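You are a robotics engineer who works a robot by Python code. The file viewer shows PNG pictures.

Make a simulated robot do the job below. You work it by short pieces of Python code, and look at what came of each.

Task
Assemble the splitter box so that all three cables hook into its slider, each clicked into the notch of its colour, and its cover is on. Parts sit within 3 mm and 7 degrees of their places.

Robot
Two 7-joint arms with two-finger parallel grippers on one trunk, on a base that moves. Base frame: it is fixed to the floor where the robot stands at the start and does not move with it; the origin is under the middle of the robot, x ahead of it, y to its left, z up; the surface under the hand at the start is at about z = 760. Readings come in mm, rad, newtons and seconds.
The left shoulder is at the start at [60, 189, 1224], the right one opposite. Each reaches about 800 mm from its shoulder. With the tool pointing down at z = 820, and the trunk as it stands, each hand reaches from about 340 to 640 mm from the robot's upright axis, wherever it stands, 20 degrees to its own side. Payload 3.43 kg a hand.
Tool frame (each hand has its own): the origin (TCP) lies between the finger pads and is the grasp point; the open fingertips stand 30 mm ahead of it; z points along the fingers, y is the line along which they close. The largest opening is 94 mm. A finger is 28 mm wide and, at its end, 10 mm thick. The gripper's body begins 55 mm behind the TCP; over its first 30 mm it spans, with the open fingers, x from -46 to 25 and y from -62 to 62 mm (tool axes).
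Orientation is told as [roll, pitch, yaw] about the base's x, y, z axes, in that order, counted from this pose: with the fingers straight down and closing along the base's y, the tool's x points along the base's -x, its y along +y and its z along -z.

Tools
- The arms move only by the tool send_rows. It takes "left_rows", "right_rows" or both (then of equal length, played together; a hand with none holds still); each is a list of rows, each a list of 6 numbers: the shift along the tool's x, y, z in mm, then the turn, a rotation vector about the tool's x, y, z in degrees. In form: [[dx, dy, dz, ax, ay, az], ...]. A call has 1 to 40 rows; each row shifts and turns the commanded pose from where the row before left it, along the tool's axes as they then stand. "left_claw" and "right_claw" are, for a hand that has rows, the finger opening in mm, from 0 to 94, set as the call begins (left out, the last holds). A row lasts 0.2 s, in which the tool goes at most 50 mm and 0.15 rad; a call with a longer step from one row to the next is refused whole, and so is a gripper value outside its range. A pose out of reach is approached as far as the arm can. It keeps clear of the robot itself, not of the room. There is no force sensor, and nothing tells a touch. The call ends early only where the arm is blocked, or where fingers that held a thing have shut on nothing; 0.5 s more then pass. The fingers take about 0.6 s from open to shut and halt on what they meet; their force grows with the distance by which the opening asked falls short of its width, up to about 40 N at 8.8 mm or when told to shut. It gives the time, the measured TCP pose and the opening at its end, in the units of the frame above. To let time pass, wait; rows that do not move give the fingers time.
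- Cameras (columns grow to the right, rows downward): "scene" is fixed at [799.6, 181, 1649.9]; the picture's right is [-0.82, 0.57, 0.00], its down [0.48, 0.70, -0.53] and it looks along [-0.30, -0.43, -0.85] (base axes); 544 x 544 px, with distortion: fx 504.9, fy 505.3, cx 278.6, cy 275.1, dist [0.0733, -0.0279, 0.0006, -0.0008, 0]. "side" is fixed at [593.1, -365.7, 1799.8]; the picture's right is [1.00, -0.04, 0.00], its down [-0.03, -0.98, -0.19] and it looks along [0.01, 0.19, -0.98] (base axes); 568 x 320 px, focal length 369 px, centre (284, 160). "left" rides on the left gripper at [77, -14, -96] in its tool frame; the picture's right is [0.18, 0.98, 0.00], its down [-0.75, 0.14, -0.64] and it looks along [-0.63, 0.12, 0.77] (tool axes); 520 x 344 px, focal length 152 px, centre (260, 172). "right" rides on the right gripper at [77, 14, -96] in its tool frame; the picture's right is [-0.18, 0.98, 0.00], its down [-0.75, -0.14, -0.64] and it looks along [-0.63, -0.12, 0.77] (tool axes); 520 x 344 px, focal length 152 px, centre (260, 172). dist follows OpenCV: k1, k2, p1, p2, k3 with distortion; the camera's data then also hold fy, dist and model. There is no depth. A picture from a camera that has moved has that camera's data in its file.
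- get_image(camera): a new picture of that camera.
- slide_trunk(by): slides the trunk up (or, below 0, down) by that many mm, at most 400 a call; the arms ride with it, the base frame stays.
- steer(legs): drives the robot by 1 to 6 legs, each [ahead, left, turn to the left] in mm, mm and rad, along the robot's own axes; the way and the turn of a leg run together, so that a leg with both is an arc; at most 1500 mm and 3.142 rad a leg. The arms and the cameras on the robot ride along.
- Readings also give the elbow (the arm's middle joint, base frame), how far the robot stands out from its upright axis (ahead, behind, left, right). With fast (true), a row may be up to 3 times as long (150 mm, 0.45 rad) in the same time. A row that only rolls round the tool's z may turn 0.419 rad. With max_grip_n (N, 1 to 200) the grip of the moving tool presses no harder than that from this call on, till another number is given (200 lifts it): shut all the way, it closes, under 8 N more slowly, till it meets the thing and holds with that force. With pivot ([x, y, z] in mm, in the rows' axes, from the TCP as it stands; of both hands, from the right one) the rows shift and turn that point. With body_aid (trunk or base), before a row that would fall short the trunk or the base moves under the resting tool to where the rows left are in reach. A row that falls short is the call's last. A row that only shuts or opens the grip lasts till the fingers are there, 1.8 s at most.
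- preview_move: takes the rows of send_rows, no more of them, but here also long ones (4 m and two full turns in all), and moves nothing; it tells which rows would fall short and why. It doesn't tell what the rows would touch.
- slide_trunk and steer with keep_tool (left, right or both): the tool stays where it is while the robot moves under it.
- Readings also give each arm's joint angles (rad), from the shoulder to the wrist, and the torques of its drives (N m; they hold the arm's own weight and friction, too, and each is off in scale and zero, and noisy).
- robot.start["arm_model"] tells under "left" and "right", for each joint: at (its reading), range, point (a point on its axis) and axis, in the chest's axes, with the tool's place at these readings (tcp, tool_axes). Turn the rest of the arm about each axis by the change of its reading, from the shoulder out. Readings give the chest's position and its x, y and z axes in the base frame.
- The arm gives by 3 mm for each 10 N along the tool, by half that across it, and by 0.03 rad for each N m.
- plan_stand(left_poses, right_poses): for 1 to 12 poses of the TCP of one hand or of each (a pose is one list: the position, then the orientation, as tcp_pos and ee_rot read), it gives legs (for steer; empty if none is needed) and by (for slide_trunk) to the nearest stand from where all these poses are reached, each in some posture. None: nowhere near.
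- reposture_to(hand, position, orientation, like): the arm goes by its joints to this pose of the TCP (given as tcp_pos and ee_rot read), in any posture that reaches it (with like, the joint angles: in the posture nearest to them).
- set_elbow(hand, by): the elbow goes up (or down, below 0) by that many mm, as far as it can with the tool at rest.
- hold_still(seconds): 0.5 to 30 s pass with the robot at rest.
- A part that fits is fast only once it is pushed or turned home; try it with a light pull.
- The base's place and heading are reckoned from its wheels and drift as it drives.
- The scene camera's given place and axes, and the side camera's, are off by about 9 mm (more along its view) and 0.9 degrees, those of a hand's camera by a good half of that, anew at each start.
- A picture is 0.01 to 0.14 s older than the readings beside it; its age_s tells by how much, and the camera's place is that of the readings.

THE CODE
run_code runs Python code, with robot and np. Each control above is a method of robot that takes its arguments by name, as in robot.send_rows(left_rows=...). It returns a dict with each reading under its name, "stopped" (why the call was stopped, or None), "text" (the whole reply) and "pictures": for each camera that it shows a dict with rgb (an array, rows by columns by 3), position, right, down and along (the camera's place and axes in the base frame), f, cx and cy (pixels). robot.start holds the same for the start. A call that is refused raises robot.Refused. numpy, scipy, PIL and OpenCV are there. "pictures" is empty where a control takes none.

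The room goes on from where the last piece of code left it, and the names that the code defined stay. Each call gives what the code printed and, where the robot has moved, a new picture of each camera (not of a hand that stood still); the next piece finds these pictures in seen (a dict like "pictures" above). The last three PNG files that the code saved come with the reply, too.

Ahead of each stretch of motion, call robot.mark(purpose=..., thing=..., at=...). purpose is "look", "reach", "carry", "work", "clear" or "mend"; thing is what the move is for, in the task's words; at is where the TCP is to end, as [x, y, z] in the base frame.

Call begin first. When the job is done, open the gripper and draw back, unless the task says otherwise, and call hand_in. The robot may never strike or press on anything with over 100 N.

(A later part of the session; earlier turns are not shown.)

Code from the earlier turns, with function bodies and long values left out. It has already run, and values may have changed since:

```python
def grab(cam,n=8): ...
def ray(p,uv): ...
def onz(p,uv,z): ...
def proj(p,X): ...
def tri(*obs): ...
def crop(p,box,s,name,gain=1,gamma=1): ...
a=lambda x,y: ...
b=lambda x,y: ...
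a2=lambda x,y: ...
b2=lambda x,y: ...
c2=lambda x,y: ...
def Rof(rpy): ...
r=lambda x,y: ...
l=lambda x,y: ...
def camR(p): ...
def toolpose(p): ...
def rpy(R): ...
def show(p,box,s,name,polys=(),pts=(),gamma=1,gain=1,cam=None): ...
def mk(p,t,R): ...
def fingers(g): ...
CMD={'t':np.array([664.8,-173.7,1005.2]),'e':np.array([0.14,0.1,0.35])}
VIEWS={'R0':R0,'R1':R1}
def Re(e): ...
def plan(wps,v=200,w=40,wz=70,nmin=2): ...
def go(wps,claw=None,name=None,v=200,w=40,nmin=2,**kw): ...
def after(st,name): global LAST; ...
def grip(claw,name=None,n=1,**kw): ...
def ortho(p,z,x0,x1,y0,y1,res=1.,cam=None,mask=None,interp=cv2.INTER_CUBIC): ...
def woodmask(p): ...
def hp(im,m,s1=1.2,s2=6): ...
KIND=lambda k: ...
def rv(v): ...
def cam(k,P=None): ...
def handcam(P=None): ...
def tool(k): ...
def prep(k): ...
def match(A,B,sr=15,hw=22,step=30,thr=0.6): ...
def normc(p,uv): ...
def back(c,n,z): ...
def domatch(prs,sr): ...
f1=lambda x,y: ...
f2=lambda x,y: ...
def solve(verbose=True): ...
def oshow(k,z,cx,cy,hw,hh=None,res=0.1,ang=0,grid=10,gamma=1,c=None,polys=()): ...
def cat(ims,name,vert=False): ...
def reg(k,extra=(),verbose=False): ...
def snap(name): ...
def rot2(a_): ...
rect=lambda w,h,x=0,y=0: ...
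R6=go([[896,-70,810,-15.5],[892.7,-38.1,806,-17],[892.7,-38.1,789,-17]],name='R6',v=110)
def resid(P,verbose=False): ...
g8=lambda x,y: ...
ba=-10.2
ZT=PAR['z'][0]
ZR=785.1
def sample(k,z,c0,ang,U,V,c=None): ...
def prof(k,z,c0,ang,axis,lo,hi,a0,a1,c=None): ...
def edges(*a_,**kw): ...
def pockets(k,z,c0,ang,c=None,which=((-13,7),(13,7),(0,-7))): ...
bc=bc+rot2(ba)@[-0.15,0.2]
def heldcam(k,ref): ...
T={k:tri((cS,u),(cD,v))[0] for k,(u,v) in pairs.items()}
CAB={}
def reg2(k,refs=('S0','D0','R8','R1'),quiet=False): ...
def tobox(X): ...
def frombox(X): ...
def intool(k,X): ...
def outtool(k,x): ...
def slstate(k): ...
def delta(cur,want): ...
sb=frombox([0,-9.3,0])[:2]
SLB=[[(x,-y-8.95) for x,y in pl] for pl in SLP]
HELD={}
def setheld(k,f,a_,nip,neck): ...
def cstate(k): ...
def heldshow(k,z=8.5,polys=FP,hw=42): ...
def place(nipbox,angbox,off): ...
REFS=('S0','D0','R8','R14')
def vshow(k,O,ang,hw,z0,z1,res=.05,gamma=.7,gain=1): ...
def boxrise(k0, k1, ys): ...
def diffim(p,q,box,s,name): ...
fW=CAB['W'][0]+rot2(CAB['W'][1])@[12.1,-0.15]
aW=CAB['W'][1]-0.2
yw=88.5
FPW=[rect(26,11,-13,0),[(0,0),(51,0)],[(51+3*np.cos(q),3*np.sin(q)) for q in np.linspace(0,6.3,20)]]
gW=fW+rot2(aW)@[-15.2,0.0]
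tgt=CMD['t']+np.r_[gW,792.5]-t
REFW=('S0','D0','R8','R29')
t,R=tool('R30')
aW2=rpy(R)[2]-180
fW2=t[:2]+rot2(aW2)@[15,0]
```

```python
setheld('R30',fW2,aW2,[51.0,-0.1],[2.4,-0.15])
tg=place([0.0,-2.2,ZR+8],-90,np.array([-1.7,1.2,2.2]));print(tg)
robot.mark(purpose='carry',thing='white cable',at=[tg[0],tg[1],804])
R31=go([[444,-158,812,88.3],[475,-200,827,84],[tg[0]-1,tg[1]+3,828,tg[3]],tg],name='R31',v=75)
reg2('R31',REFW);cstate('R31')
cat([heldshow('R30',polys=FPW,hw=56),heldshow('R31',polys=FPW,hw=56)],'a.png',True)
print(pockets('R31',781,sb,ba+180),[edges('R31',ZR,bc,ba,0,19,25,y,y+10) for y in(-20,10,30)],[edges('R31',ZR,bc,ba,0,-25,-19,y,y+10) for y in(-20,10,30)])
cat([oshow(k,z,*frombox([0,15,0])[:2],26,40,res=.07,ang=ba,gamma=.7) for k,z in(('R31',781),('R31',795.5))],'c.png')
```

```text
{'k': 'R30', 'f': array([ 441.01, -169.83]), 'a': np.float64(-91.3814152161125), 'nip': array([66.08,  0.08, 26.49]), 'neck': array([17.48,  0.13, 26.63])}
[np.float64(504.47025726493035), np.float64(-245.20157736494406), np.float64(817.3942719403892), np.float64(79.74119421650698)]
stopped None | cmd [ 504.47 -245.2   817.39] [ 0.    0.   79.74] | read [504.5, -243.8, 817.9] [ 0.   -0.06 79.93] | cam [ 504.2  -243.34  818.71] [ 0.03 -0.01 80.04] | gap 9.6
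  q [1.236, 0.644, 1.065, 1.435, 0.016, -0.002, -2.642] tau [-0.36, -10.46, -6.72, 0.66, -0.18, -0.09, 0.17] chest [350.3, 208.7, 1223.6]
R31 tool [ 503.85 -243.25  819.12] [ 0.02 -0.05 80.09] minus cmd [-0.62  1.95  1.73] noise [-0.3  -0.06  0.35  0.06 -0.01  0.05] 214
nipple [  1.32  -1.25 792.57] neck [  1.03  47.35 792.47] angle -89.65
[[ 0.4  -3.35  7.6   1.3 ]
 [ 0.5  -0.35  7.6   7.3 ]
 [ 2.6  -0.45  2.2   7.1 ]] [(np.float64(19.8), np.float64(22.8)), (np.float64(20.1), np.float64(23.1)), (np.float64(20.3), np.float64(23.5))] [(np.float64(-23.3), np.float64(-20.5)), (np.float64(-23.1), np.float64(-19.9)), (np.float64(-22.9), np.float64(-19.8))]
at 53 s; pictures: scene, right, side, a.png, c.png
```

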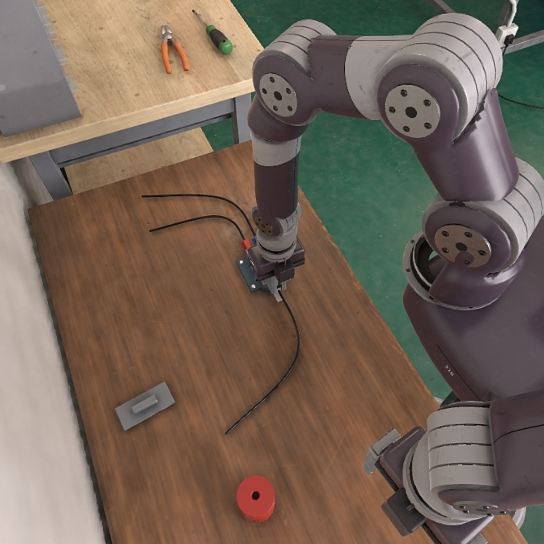

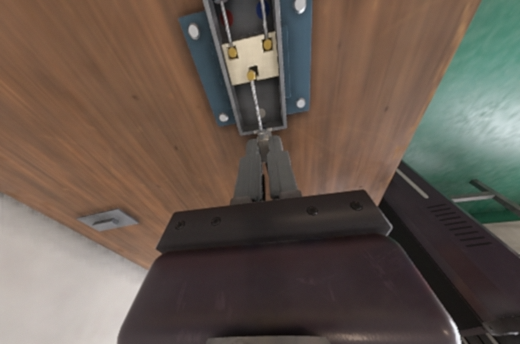

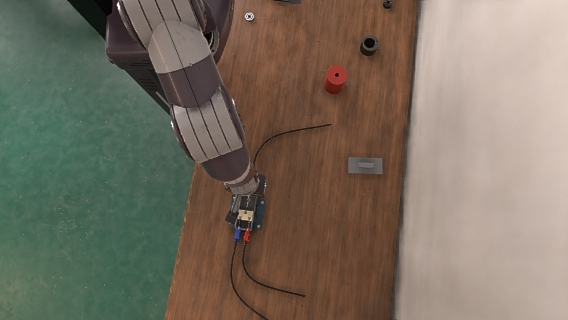

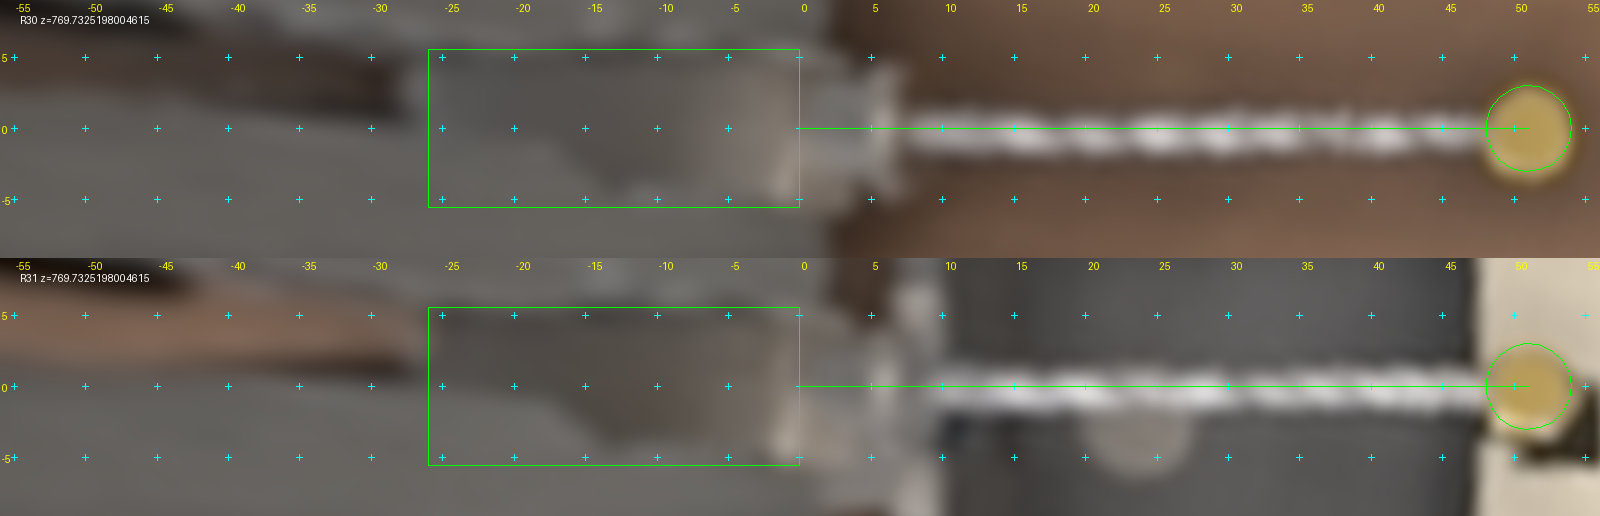

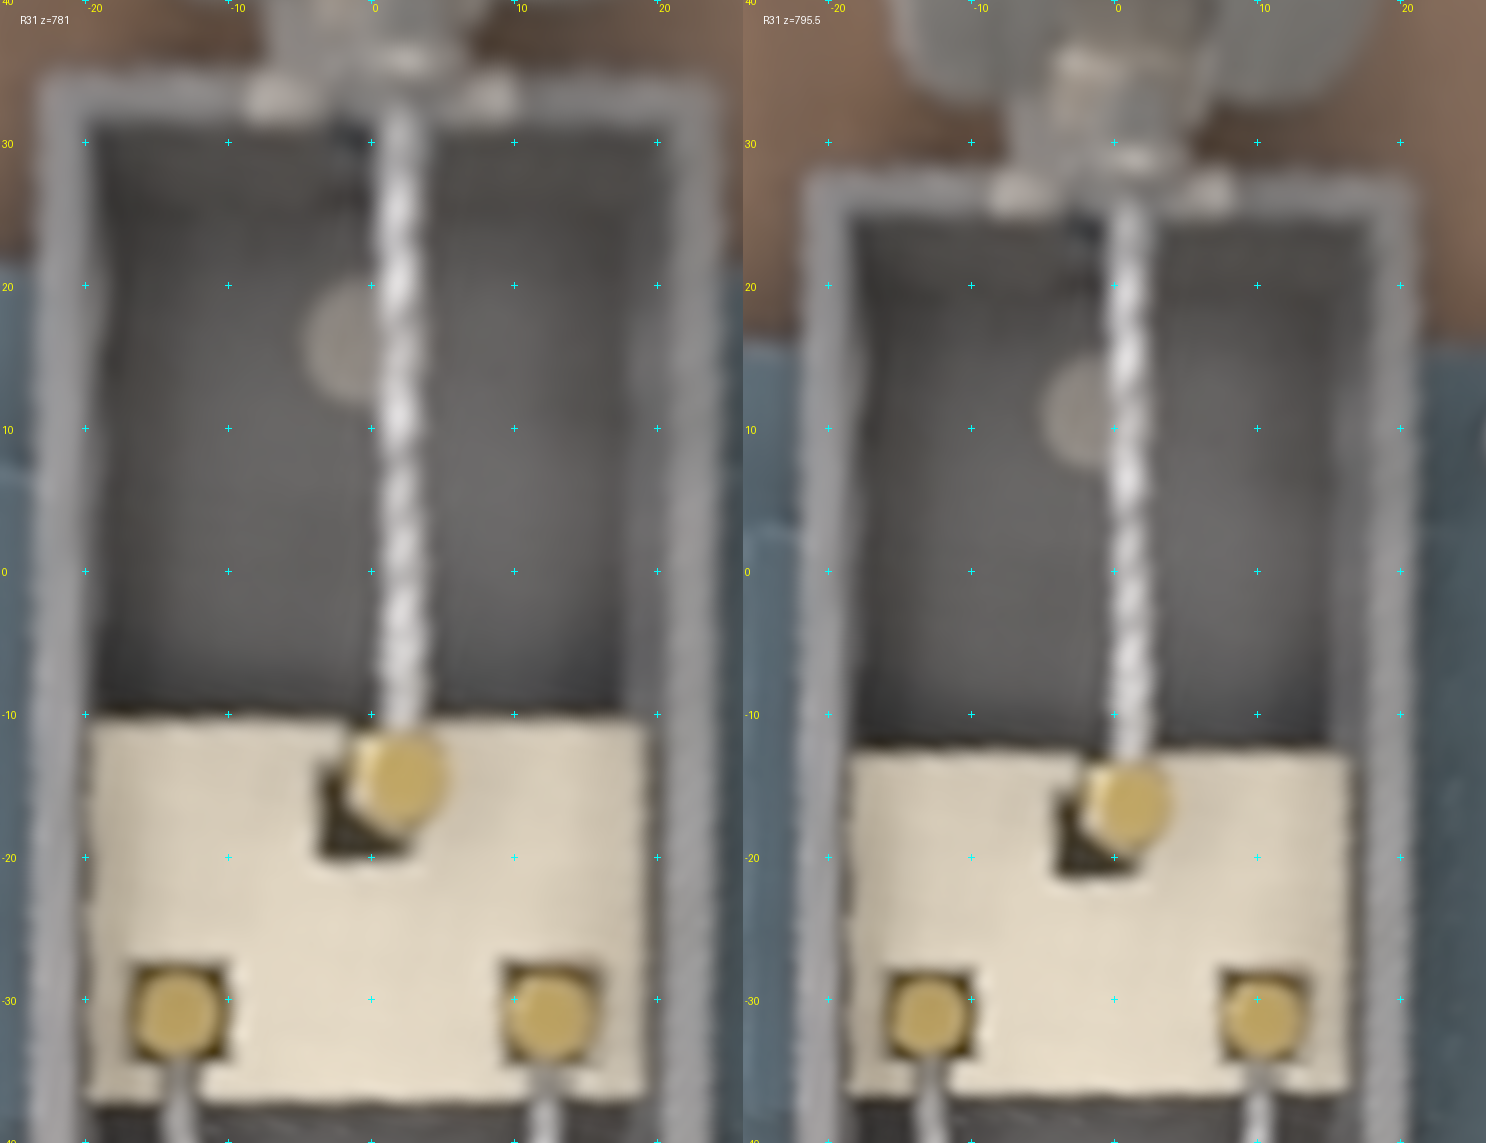

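```python
def corr(k,want,dyaw=0):
    n,e,an=cstate(k);t,R=tool(k);arm=R@HELD['nip']
    return list(CMD['t']+delta(n,want)+arm-rv([0,0,dyaw])@arm)+[CMD['e'][2]+dyaw]
w1=corr('R31',[-0.1,-1.8,790],-0.9);w2=corr('R31',[-0.1,-1.8,785],-0.9)
R32=go([w1,w2],name='R32',v=12)
reg2('R32',REFW);cstate('R32')
cat([oshow(k,z,*frombox([0,15,0])[:2],26,40,res=.07,ang=ba,gamma=.7) for k,z in(('R32',781),('R32',788))],'c.png')
```

```text
nipple [  1.32  -1.25 792.57] neck [  1.03  47.35 792.47] angle -89.65
nipple [  1.32  -1.25 792.57] neck [  1.03  47.35 792.47] angle -89.65
stopped None | cmd [ 503.99 -245.68  809.82] [ 0.    0.   78.84] | read [503.5, -245.4, 811.3] [ 0.   -0.11 78.84] | cam [ 504.7  -245.38  811.37] [-0.12  0.04 78.8 ] | gap 9.6
  q [1.241, 0.735, 0.956, 1.494, -0.017, -0.044, -2.592] tau [-0.51, -11.21, -5.81, 0.9, -0.18, -0.11, 0.15] chest [350.5, 209.1, 1223.8]
R32 tool [ 503.51 -244.86  811.01] [-0.04 -0.04 78.9 ] minus cmd [-0.48  0.82  1.19] noise [-0.93  0.24 -0.48  0.12  0.07  0.1 ] 182
nipple [ -0.07  -2.89 784.47] neck [  0.64  45.71 784.36] angle -90.84
at 54 s; pictures: scene, right, side, c.png
```

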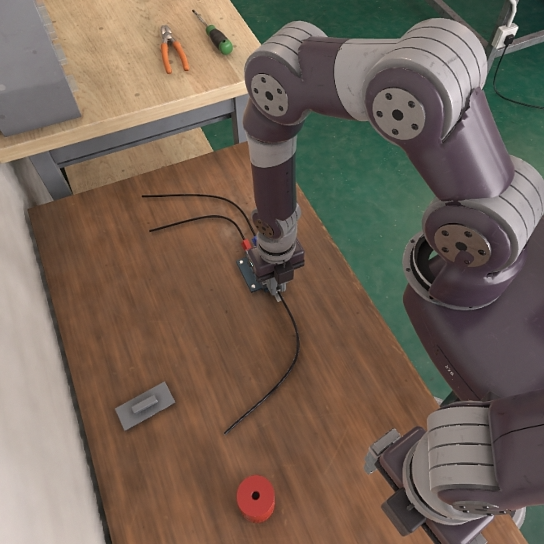

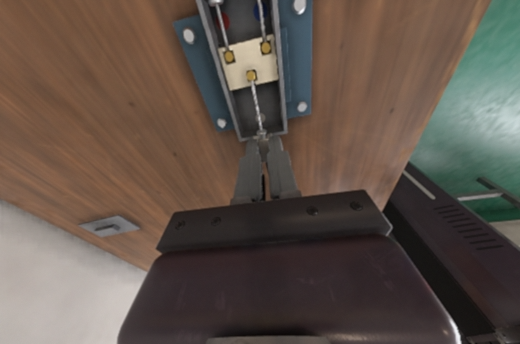

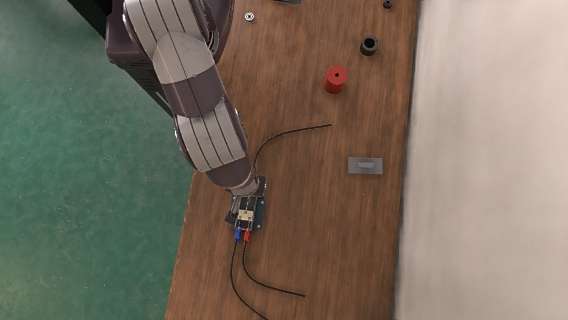

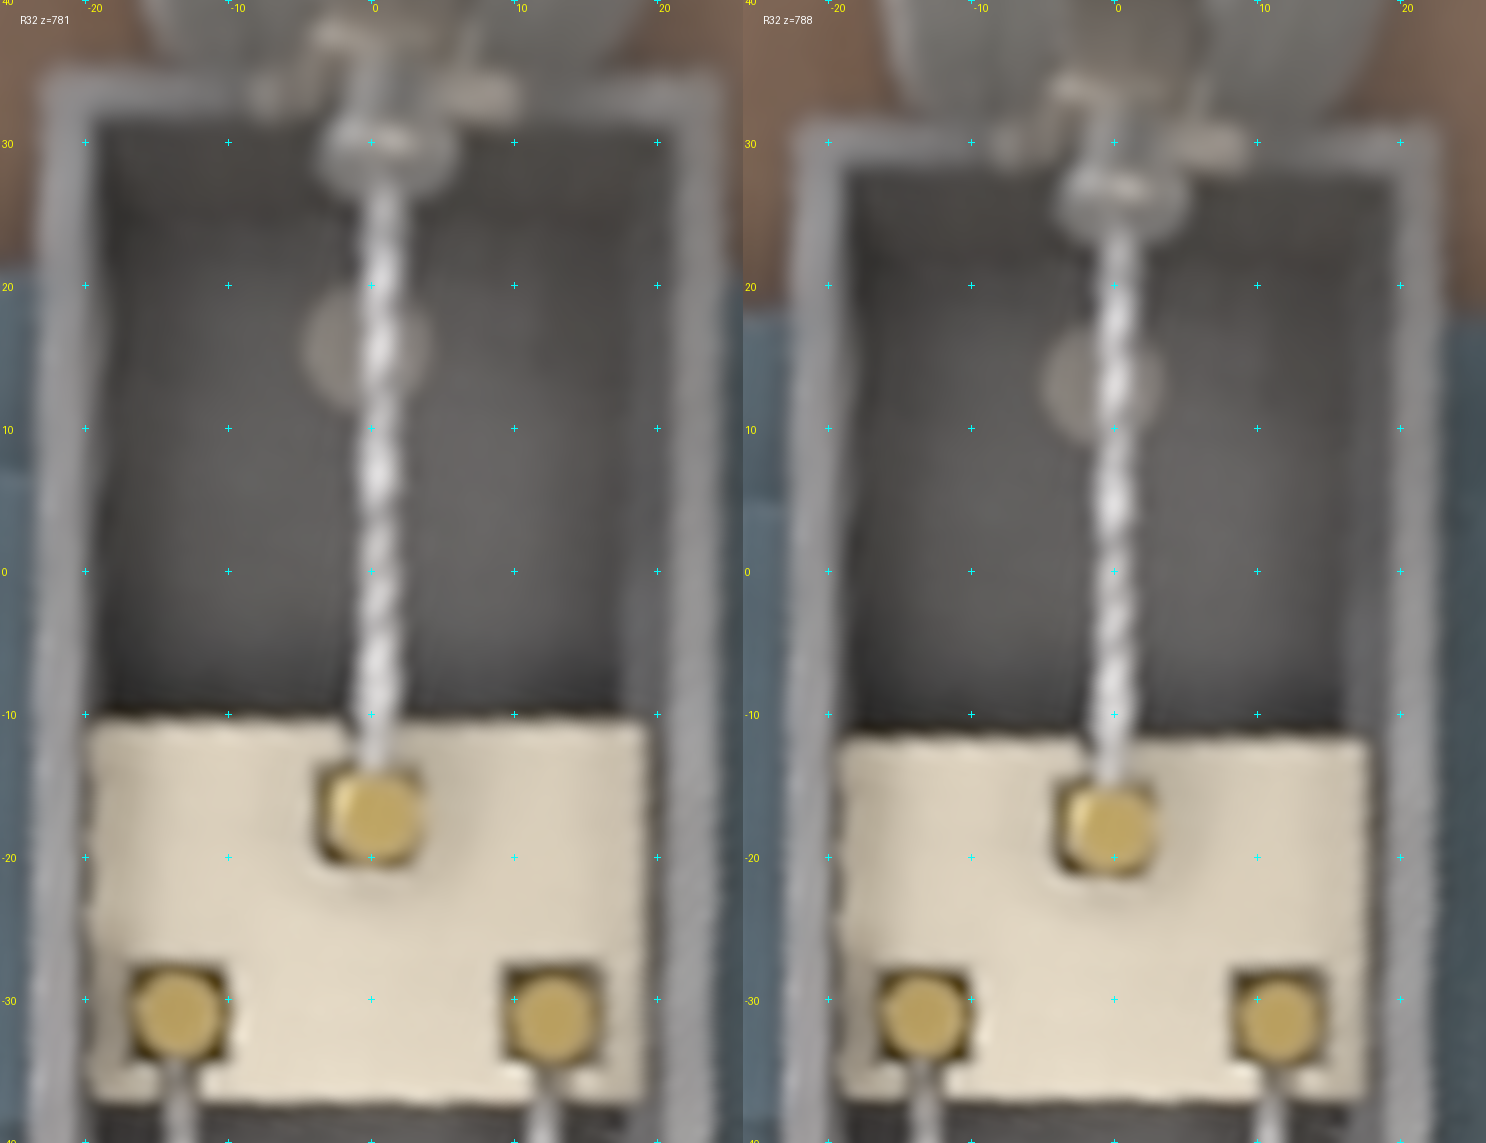

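```python
R33=go([corr('R32',[-0.05,-2.1,784.3])],name='R33',v=10,nmin=1)
reg2('R33',REFW);cstate('R33')
cat([oshow(k,z,*frombox([0,15,0])[:2],26,40,res=.07,ang=ba,gamma=.7) for k,z in(('R33',781),('R33',787))],'c.png')
```

```text
nipple [ -0.07  -2.89 784.47] neck [  0.64  45.71 784.36] angle -90.84
stopped None | cmd [ 504.15 -244.91  809.65] [ 0.    0.   78.84] | read [505.4, -244.4, 810.2] [ 0.    0.   78.84] | cam [ 504.05 -243.96  811.29] [ 0.    0.01 78.86] | gap 9.6
  q [1.237, 0.763, 0.902, 1.541, -0.005, -0.065, -2.602] tau [-0.06, -11.02, -6.08, 1.36, -0.22, -0.06, 0.16] chest [349.8, 210.2, 1222.7]
R33 tool [ 503.73 -243.71  810.95] [-0.01 -0.04 78.89] minus cmd [-0.42  1.2   1.3 ] noise [-0.3   0.08 -0.42  0.08 -0.01  0.03] 188
nipple [ -0.08  -1.72 784.41] neck [  0.64  46.88 784.3 ] angle -90.85
at 55 s; pictures: scene, side, c.png
```

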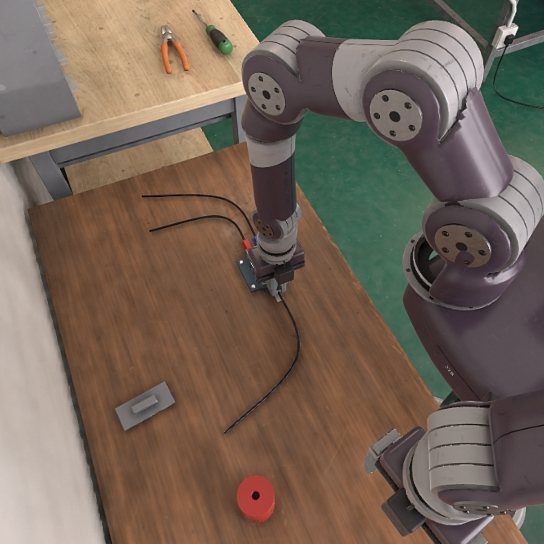

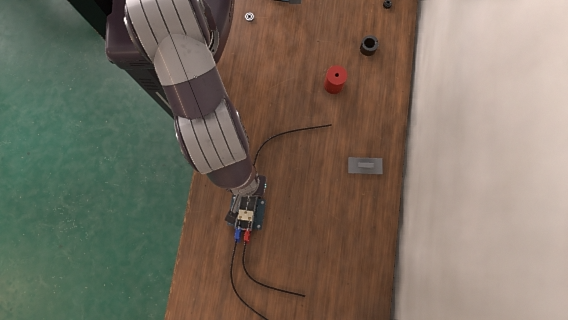

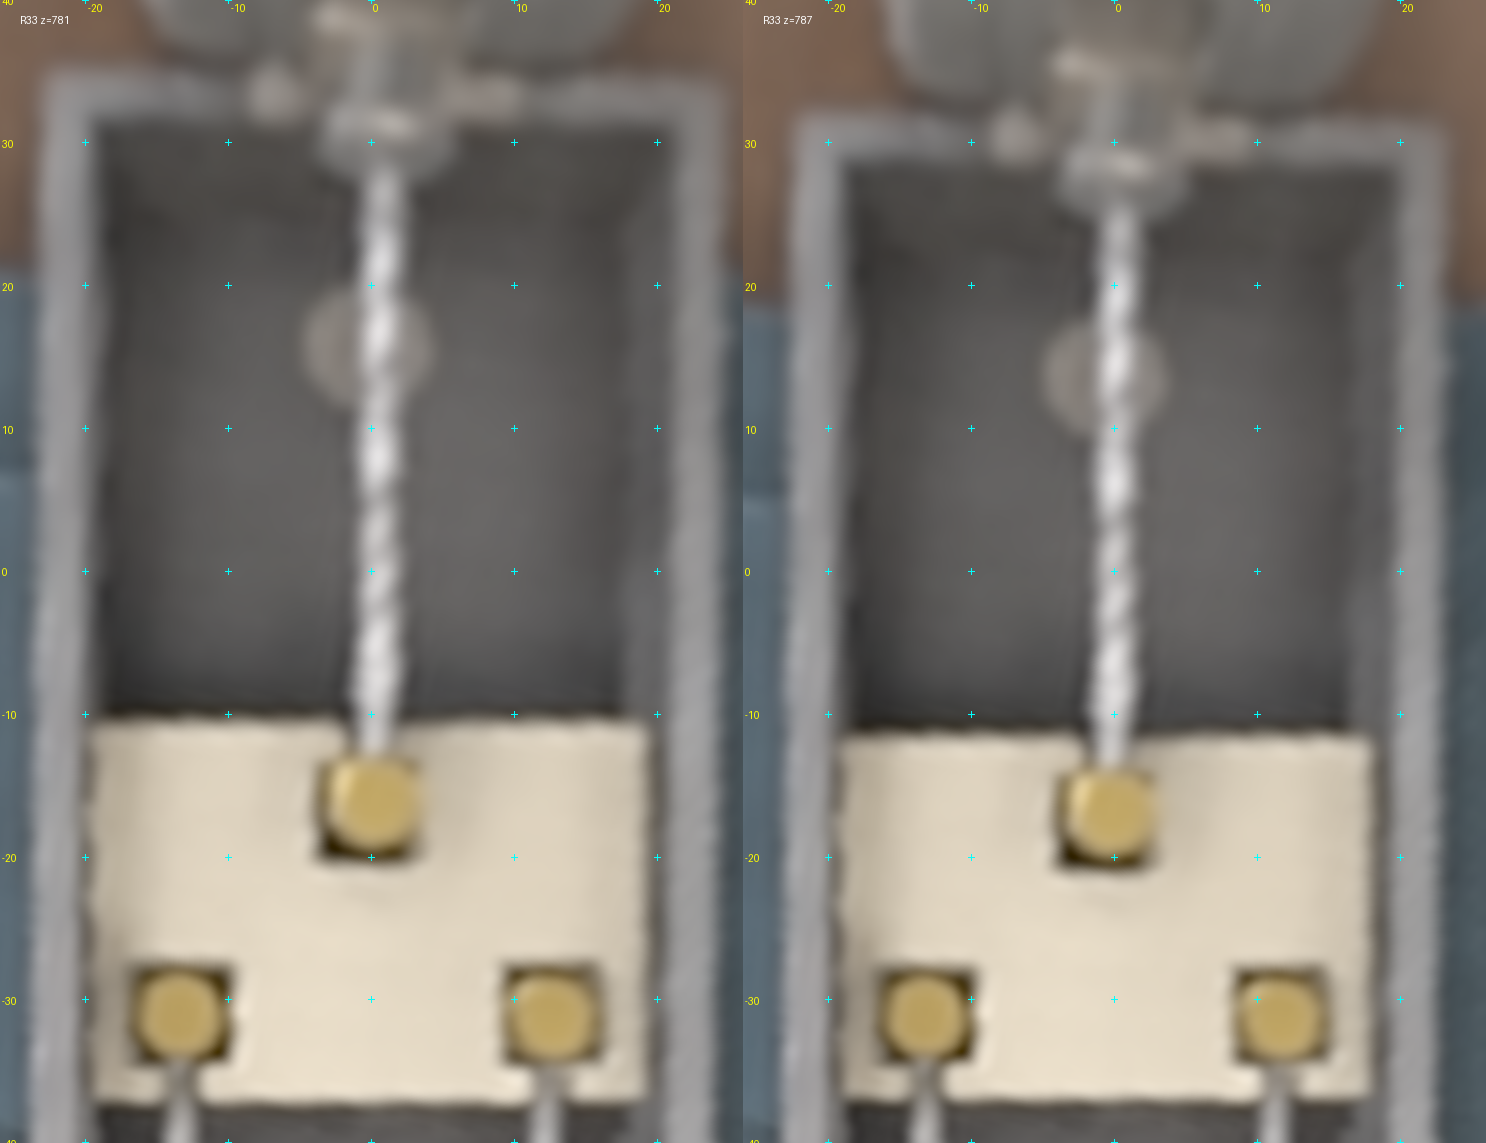

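```python
robot.mark(purpose='work',thing='white cable',at=[504,-244,803])
R34=go([corr('R33',[-0.05,-1.8,777.0])],name='R34',v=12)
reg2('R34',REFW);cstate('R34')
crop(R34,(205,30,305,160),8,'b.png',gamma=.8)
cat([heldshow('R33',polys=FPW,hw=56),heldshow('R34',polys=FPW,hw=56)],'a.png',True)
```

```text
nipple [ -0.08  -1.72 784.41] neck [  0.64  46.88 784.3 ] angle -90.85
stopped None | cmd [ 504.17 -245.    802.24] [ 0.    0.   78.84] | read [504.0, -244.3, 802.3] [ 0.06  0.11 78.72] | cam [ 502.46 -245.93  803.17] [ 0.12  0.15 78.9 ] | gap 9.6
  q [1.237, 0.787, 0.906, 1.518, 0.03, -0.072, -2.637] tau [-0.98, -10.96, -4.94, 1.52, -0.66, 0.16, 0.44] chest [349.7, 210.4, 1222.7]
R34 tool [ 503.5  -243.95  804.17] [ 0.03  0.05 78.92] minus cmd [-0.67  1.04  1.92] noise [ 0.88  1.76  0.83  0.11 -0.11  0.02] 167
nipple [ -0.25  -2.04 777.73] neck [  0.45  46.56 777.55] angle -90.82
at 56 s; pictures: scene, right, side, b.png, a.png
```

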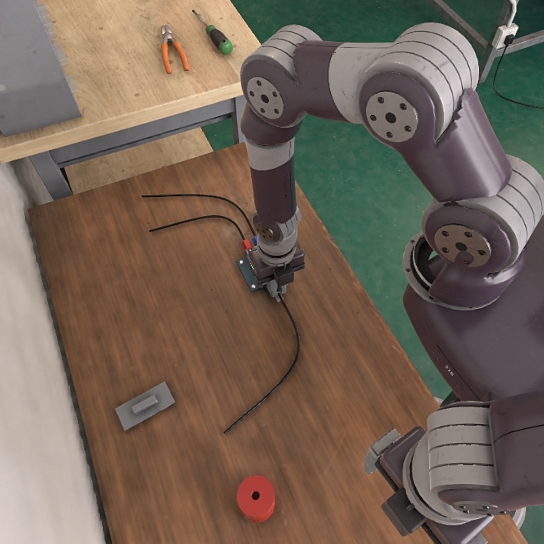

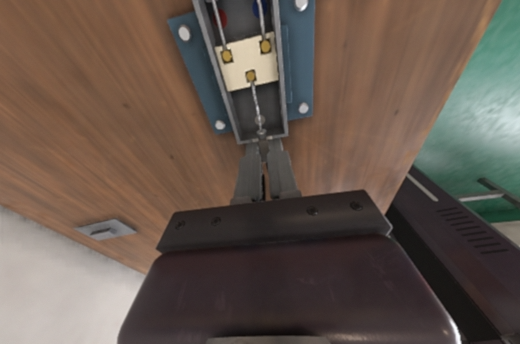

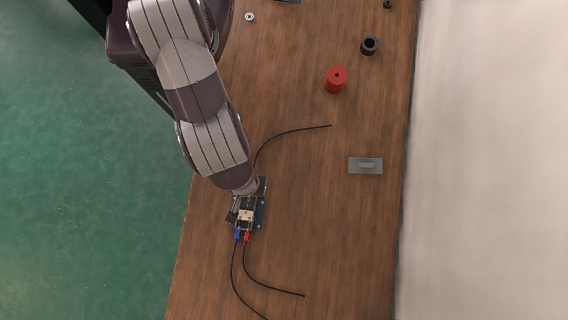

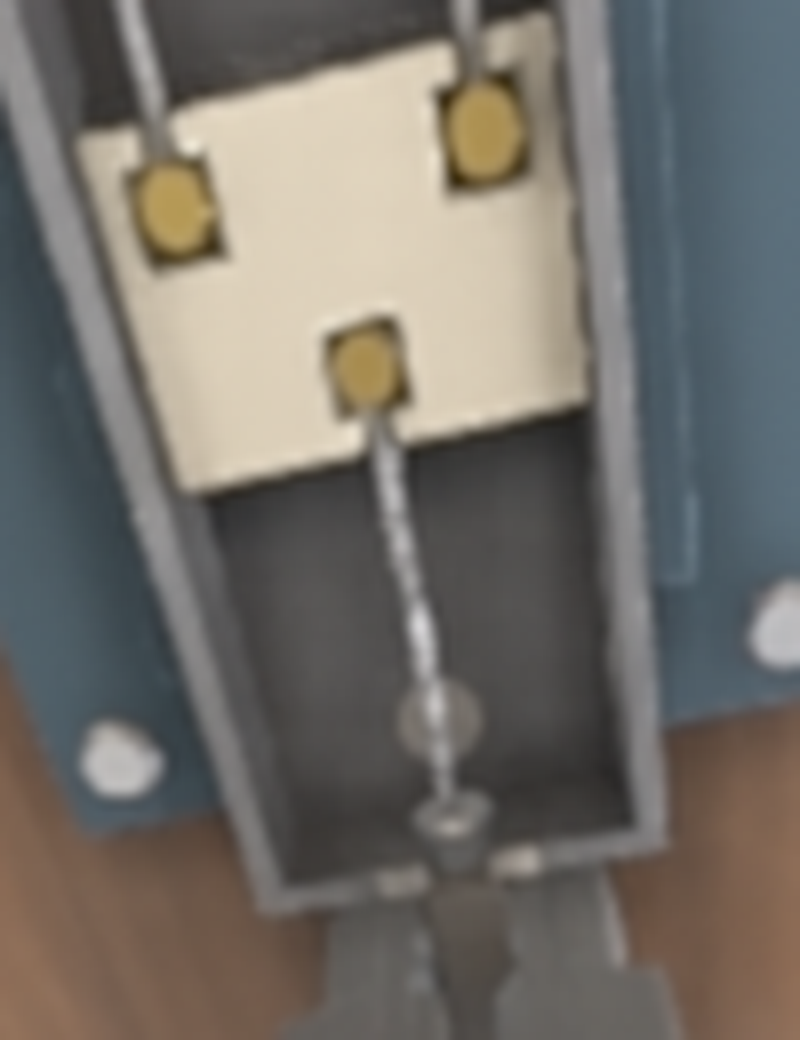

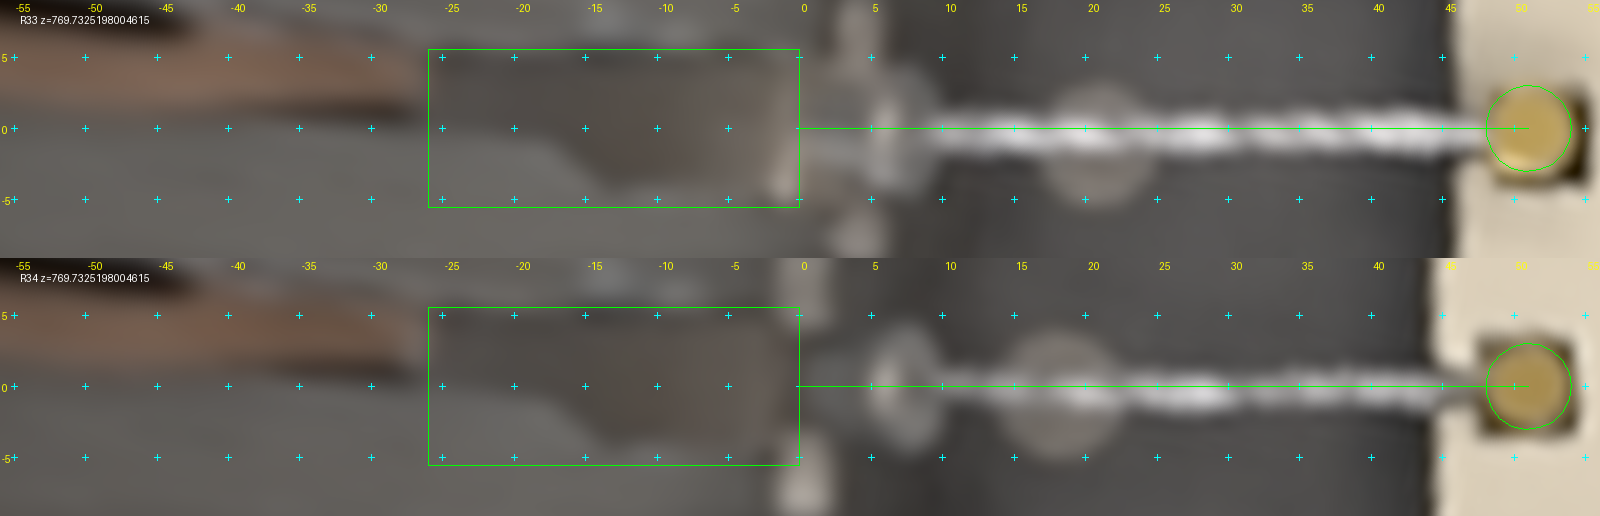

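```python
R35=go([[CMD['t'][0],CMD['t'][1],797.0]],name='R35',v=10)
reg2('R35',REFW);cstate('R35')
R36=go([[CMD['t'][0],CMD['t'][1],805.0]],name='R36',v=15)
reg2('R36',REFW);cstate('R36')
cat([crop(p,(205,30,305,160),7,'b.png',gamma=.8) for p in (R35,R36)],'b.png')
diffim(R35,R36,(150,0,340,170),5,'a.png')
```

```text
stopped None | cmd [ 504.17 -245.    797.  ] [ 0.    0.   78.84] | read [504.0, -244.2, 802.0] [ 0.11  0.52 78.78] | cam [ 502.61 -245.48  803.83] [ 0.05  0.49 78.78] | gap 9.4
  q [1.232, 0.792, 0.906, 1.511, 0.077, -0.075, -2.679] tau [-0.67, -7.33, -4.25, 0.46, -0.26, -0.07, 0.14] chest [348.9, 211.1, 1223.7]
R35 tool [ 503.57 -244.05  803.53] [ 0.09  0.49 78.83] minus cmd [-0.6   0.95  6.53] noise [ 1.11  1.33 -0.32  0.04  0.04  0.05] 170
nipple [ -0.3   -2.31 777.59] neck [  0.47  46.28 777.04] angle -90.91
stopped None | cmd [ 504.17 -245.    805.  ] [ 0.    0.   78.84] | read [504.1, -245.7, 805.0] [ 0.   -0.06 78.9 ] | cam [ 502.2 -245.1  805.7] [ 0.06 -0.01 79.07] | gap 9.4
  q [1.239, 0.784, 0.902, 1.524, 0.0, -0.068, -2.609] tau [-0.29, -10.61, -5.43, 2.0, -0.14, 0.23, 0.13] chest [349.9, 208.4, 1223.6]
R36 tool [ 503.45 -244.45  804.78] [ 0.04 -0.04 78.93] minus cmd [-0.72  0.54 -0.22] noise [ 1.03  0.61 -0.98  0.05 -0.01 -0.14] 173
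nipple [ -0.21  -2.5  778.24] neck [  0.48  46.1  778.13] angle -90.81
at 58 s; pictures: scene, side, b.png, a.png
```

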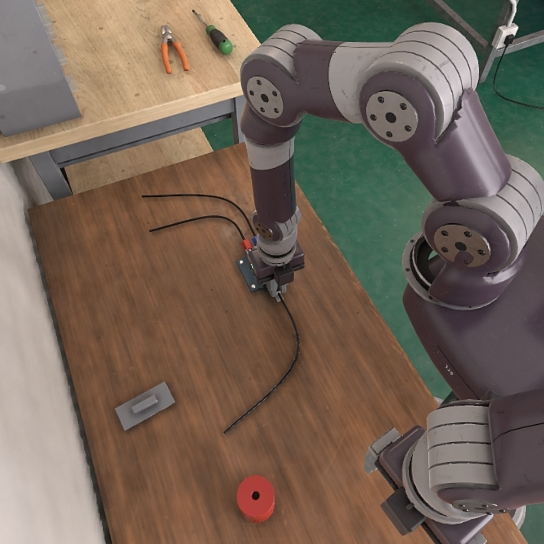

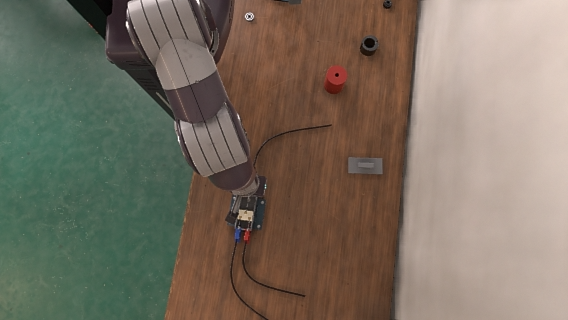

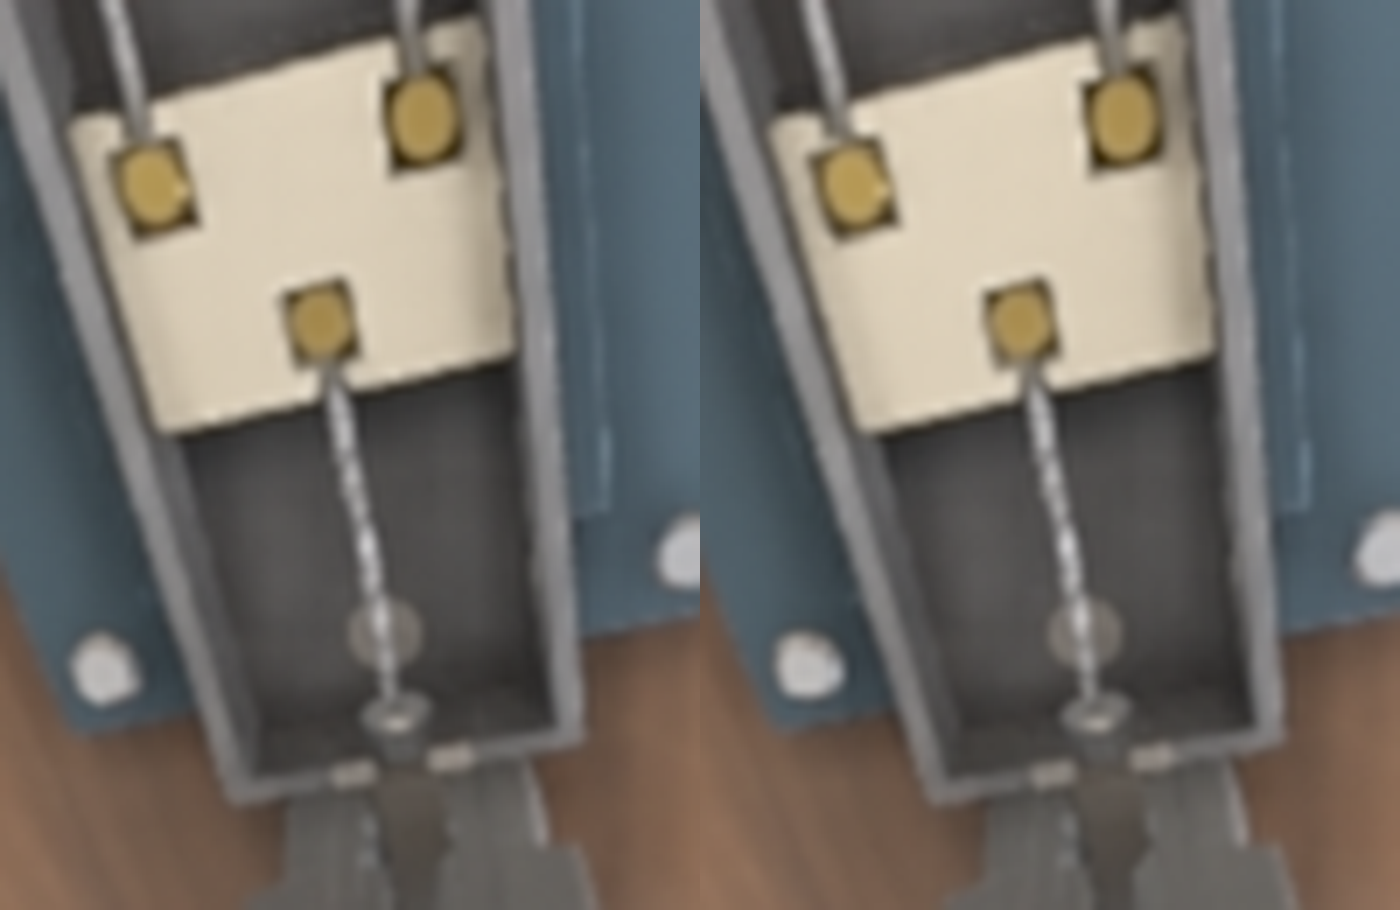

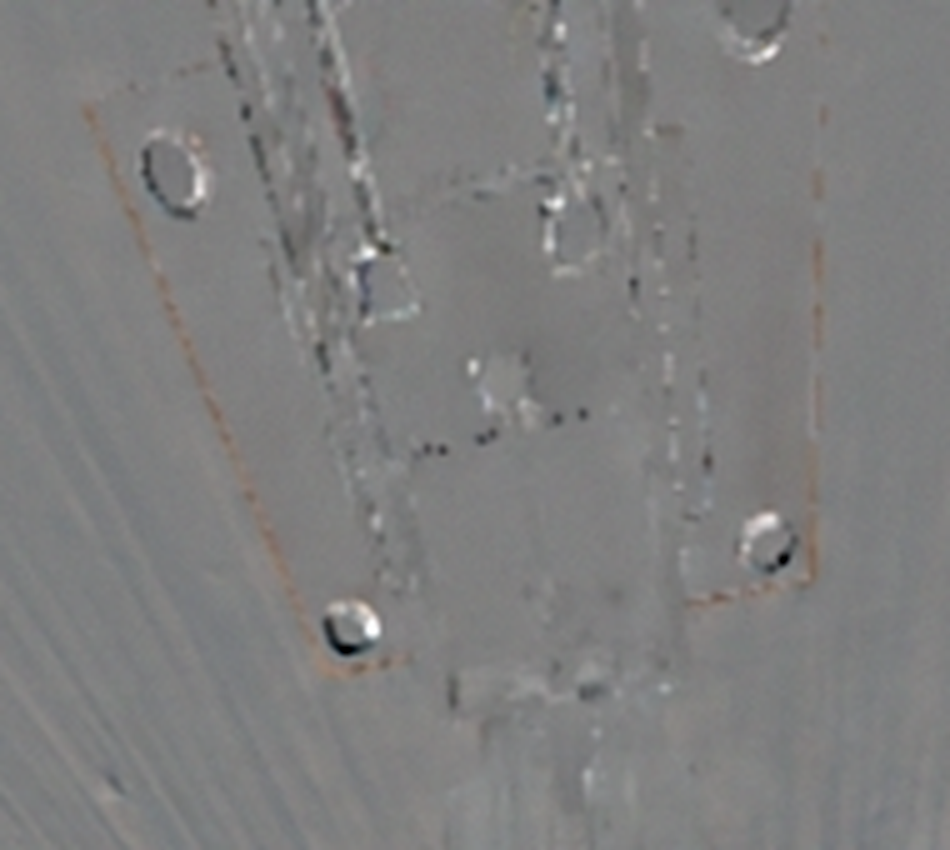

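```python
R37=go([[CMD['t'][0],CMD['t'][1],806.7]],name='R37',v=15,nmin=1)
reg2('R37',REFW);cstate('R37')
diffim(R35,R37,(150,0,340,170),5,'a.png')
```

```text
stopped None | cmd [ 504.17 -245.    806.7 ] [ 0.    0.   78.84] | read [503.3, -243.5, 807.0] [ 0.   -0.23 78.84] | cam [ 503.99 -244.04  807.64] [ 0.06 -0.26 78.97] | gap 9.4
  q [1.239, 0.777, 0.901, 1.531, -0.026, -0.061, -2.585] tau [0.24, -11.39, -6.36, 1.04, -0.05, -0.13, 0.14] chest [350.4, 209.3, 1223.4]
R37 tool [ 503.47 -243.02  807.51] [ 0.1  -0.34 78.98] minus cmd [-0.7   1.97  0.81] noise [-0.46  0.81 -0.24  0.11  0.03  0.01] 178
nipple [ -0.41  -0.95 780.63] neck [  0.24  47.65 780.77] angle -90.76
at 58 s; pictures: scene, side, a.png
```

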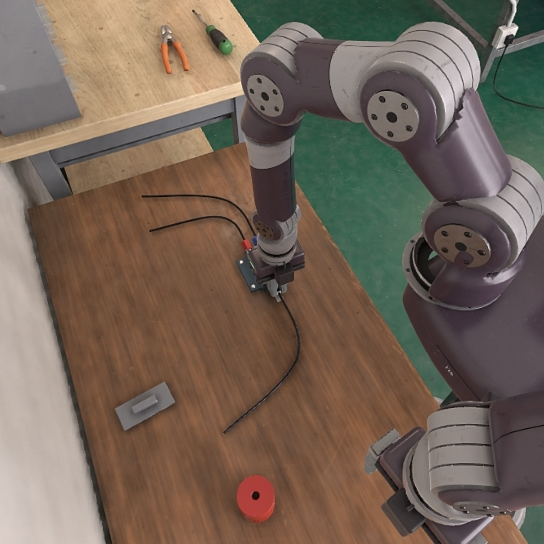

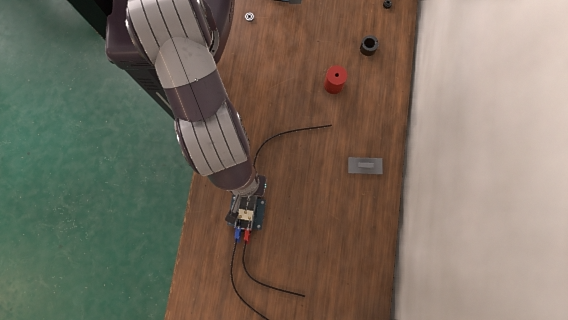

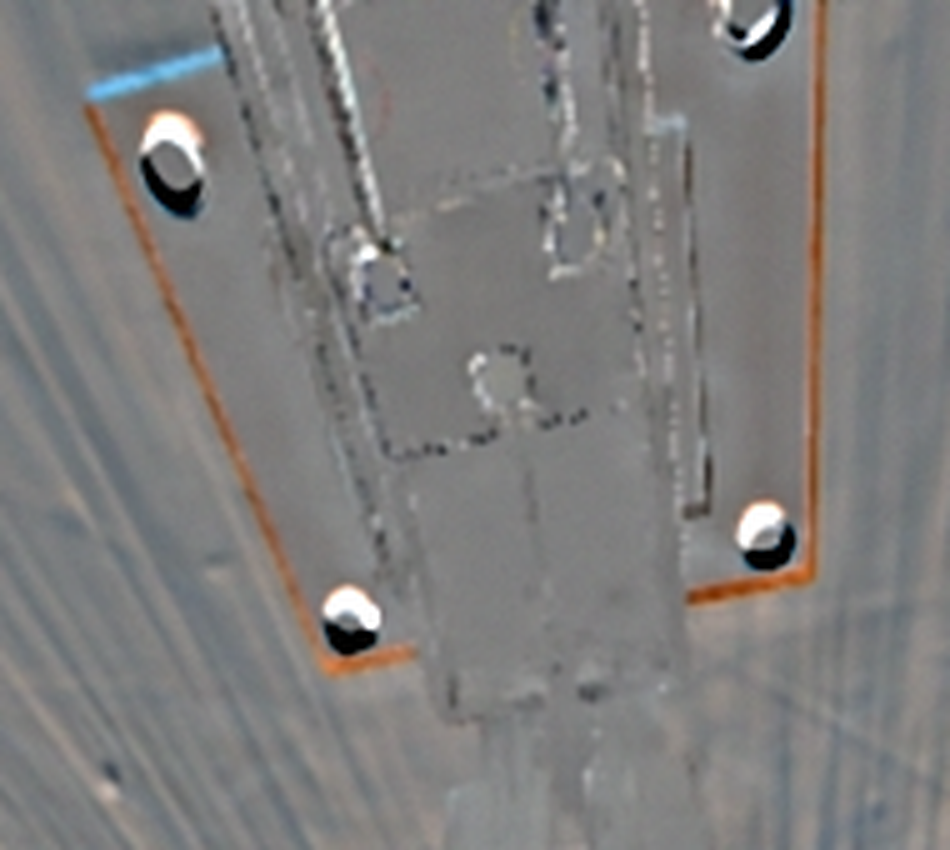

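```python
R38=go([[504.1,-245.6,806.0],[504.15,-245.2,801.8]],name='R38',v=10)
reg2('R38',REFW);cstate('R38')
# cover geometry from the pictures taken on the way to the slider
K=np.array([T[k] for k in('k1','k2','k3','k4')]);kc=K.mean(0)[:2];ka=np.degrees(np.arctan2(*(K[2]+K[3]-K[0]-K[1])[1::-1]));print(K,kc,ka)
cat([np.hstack([np.array(oshow(k,ZT+5,*kc,56,32,ang=ka,res=.14,gamma=.8)) for k in ks]) for ks in (('S0','D0'),('R2','R6'),('R1','R34'))],'a.png',True)
crop(R34,(70,210,145,250),16,'b.png',gamma=.8)
crop(R6,(40,105,170,205),10,'c.png',gamma=.8)
```

```text
stopped None | cmd [ 504.15 -245.2   801.8 ] [ 0.    0.   78.84] | read [504.1, -244.8, 806.8] [ 0.   -0.17 78.72] | cam [ 503.67 -244.73  808.44] [-0.01  0.05 78.85] | gap 9.4
  q [1.239, 0.784, 0.901, 1.522, -0.007, -0.063, -2.601] tau [1.22, -8.58, -4.47, 0.68, 0.04, -0.49, 0.07] chest [349.3, 211.0, 1224.7]
R38 tool [ 503.63 -243.57  806.7 ] [ 0.07 -0.08 78.85] minus cmd [-0.52  1.63  4.9 ] noise [ 0.08  0.84 -1.92  0.17  0.06  0.  ] 170
nipple [ -0.28  -1.58 780.11] neck [  0.47  47.02 780.04] angle -90.89
[[ 779.65 -205.88  766.11]
 [ 782.75 -160.17  766.  ]
 [ 878.69 -165.78  766.93]
 [ 876.26 -211.45  765.97]] [ 829.34 -185.82] -3.3220784477714576
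at 59 s; pictures: scene, side, a.png, b.png, c.png
```

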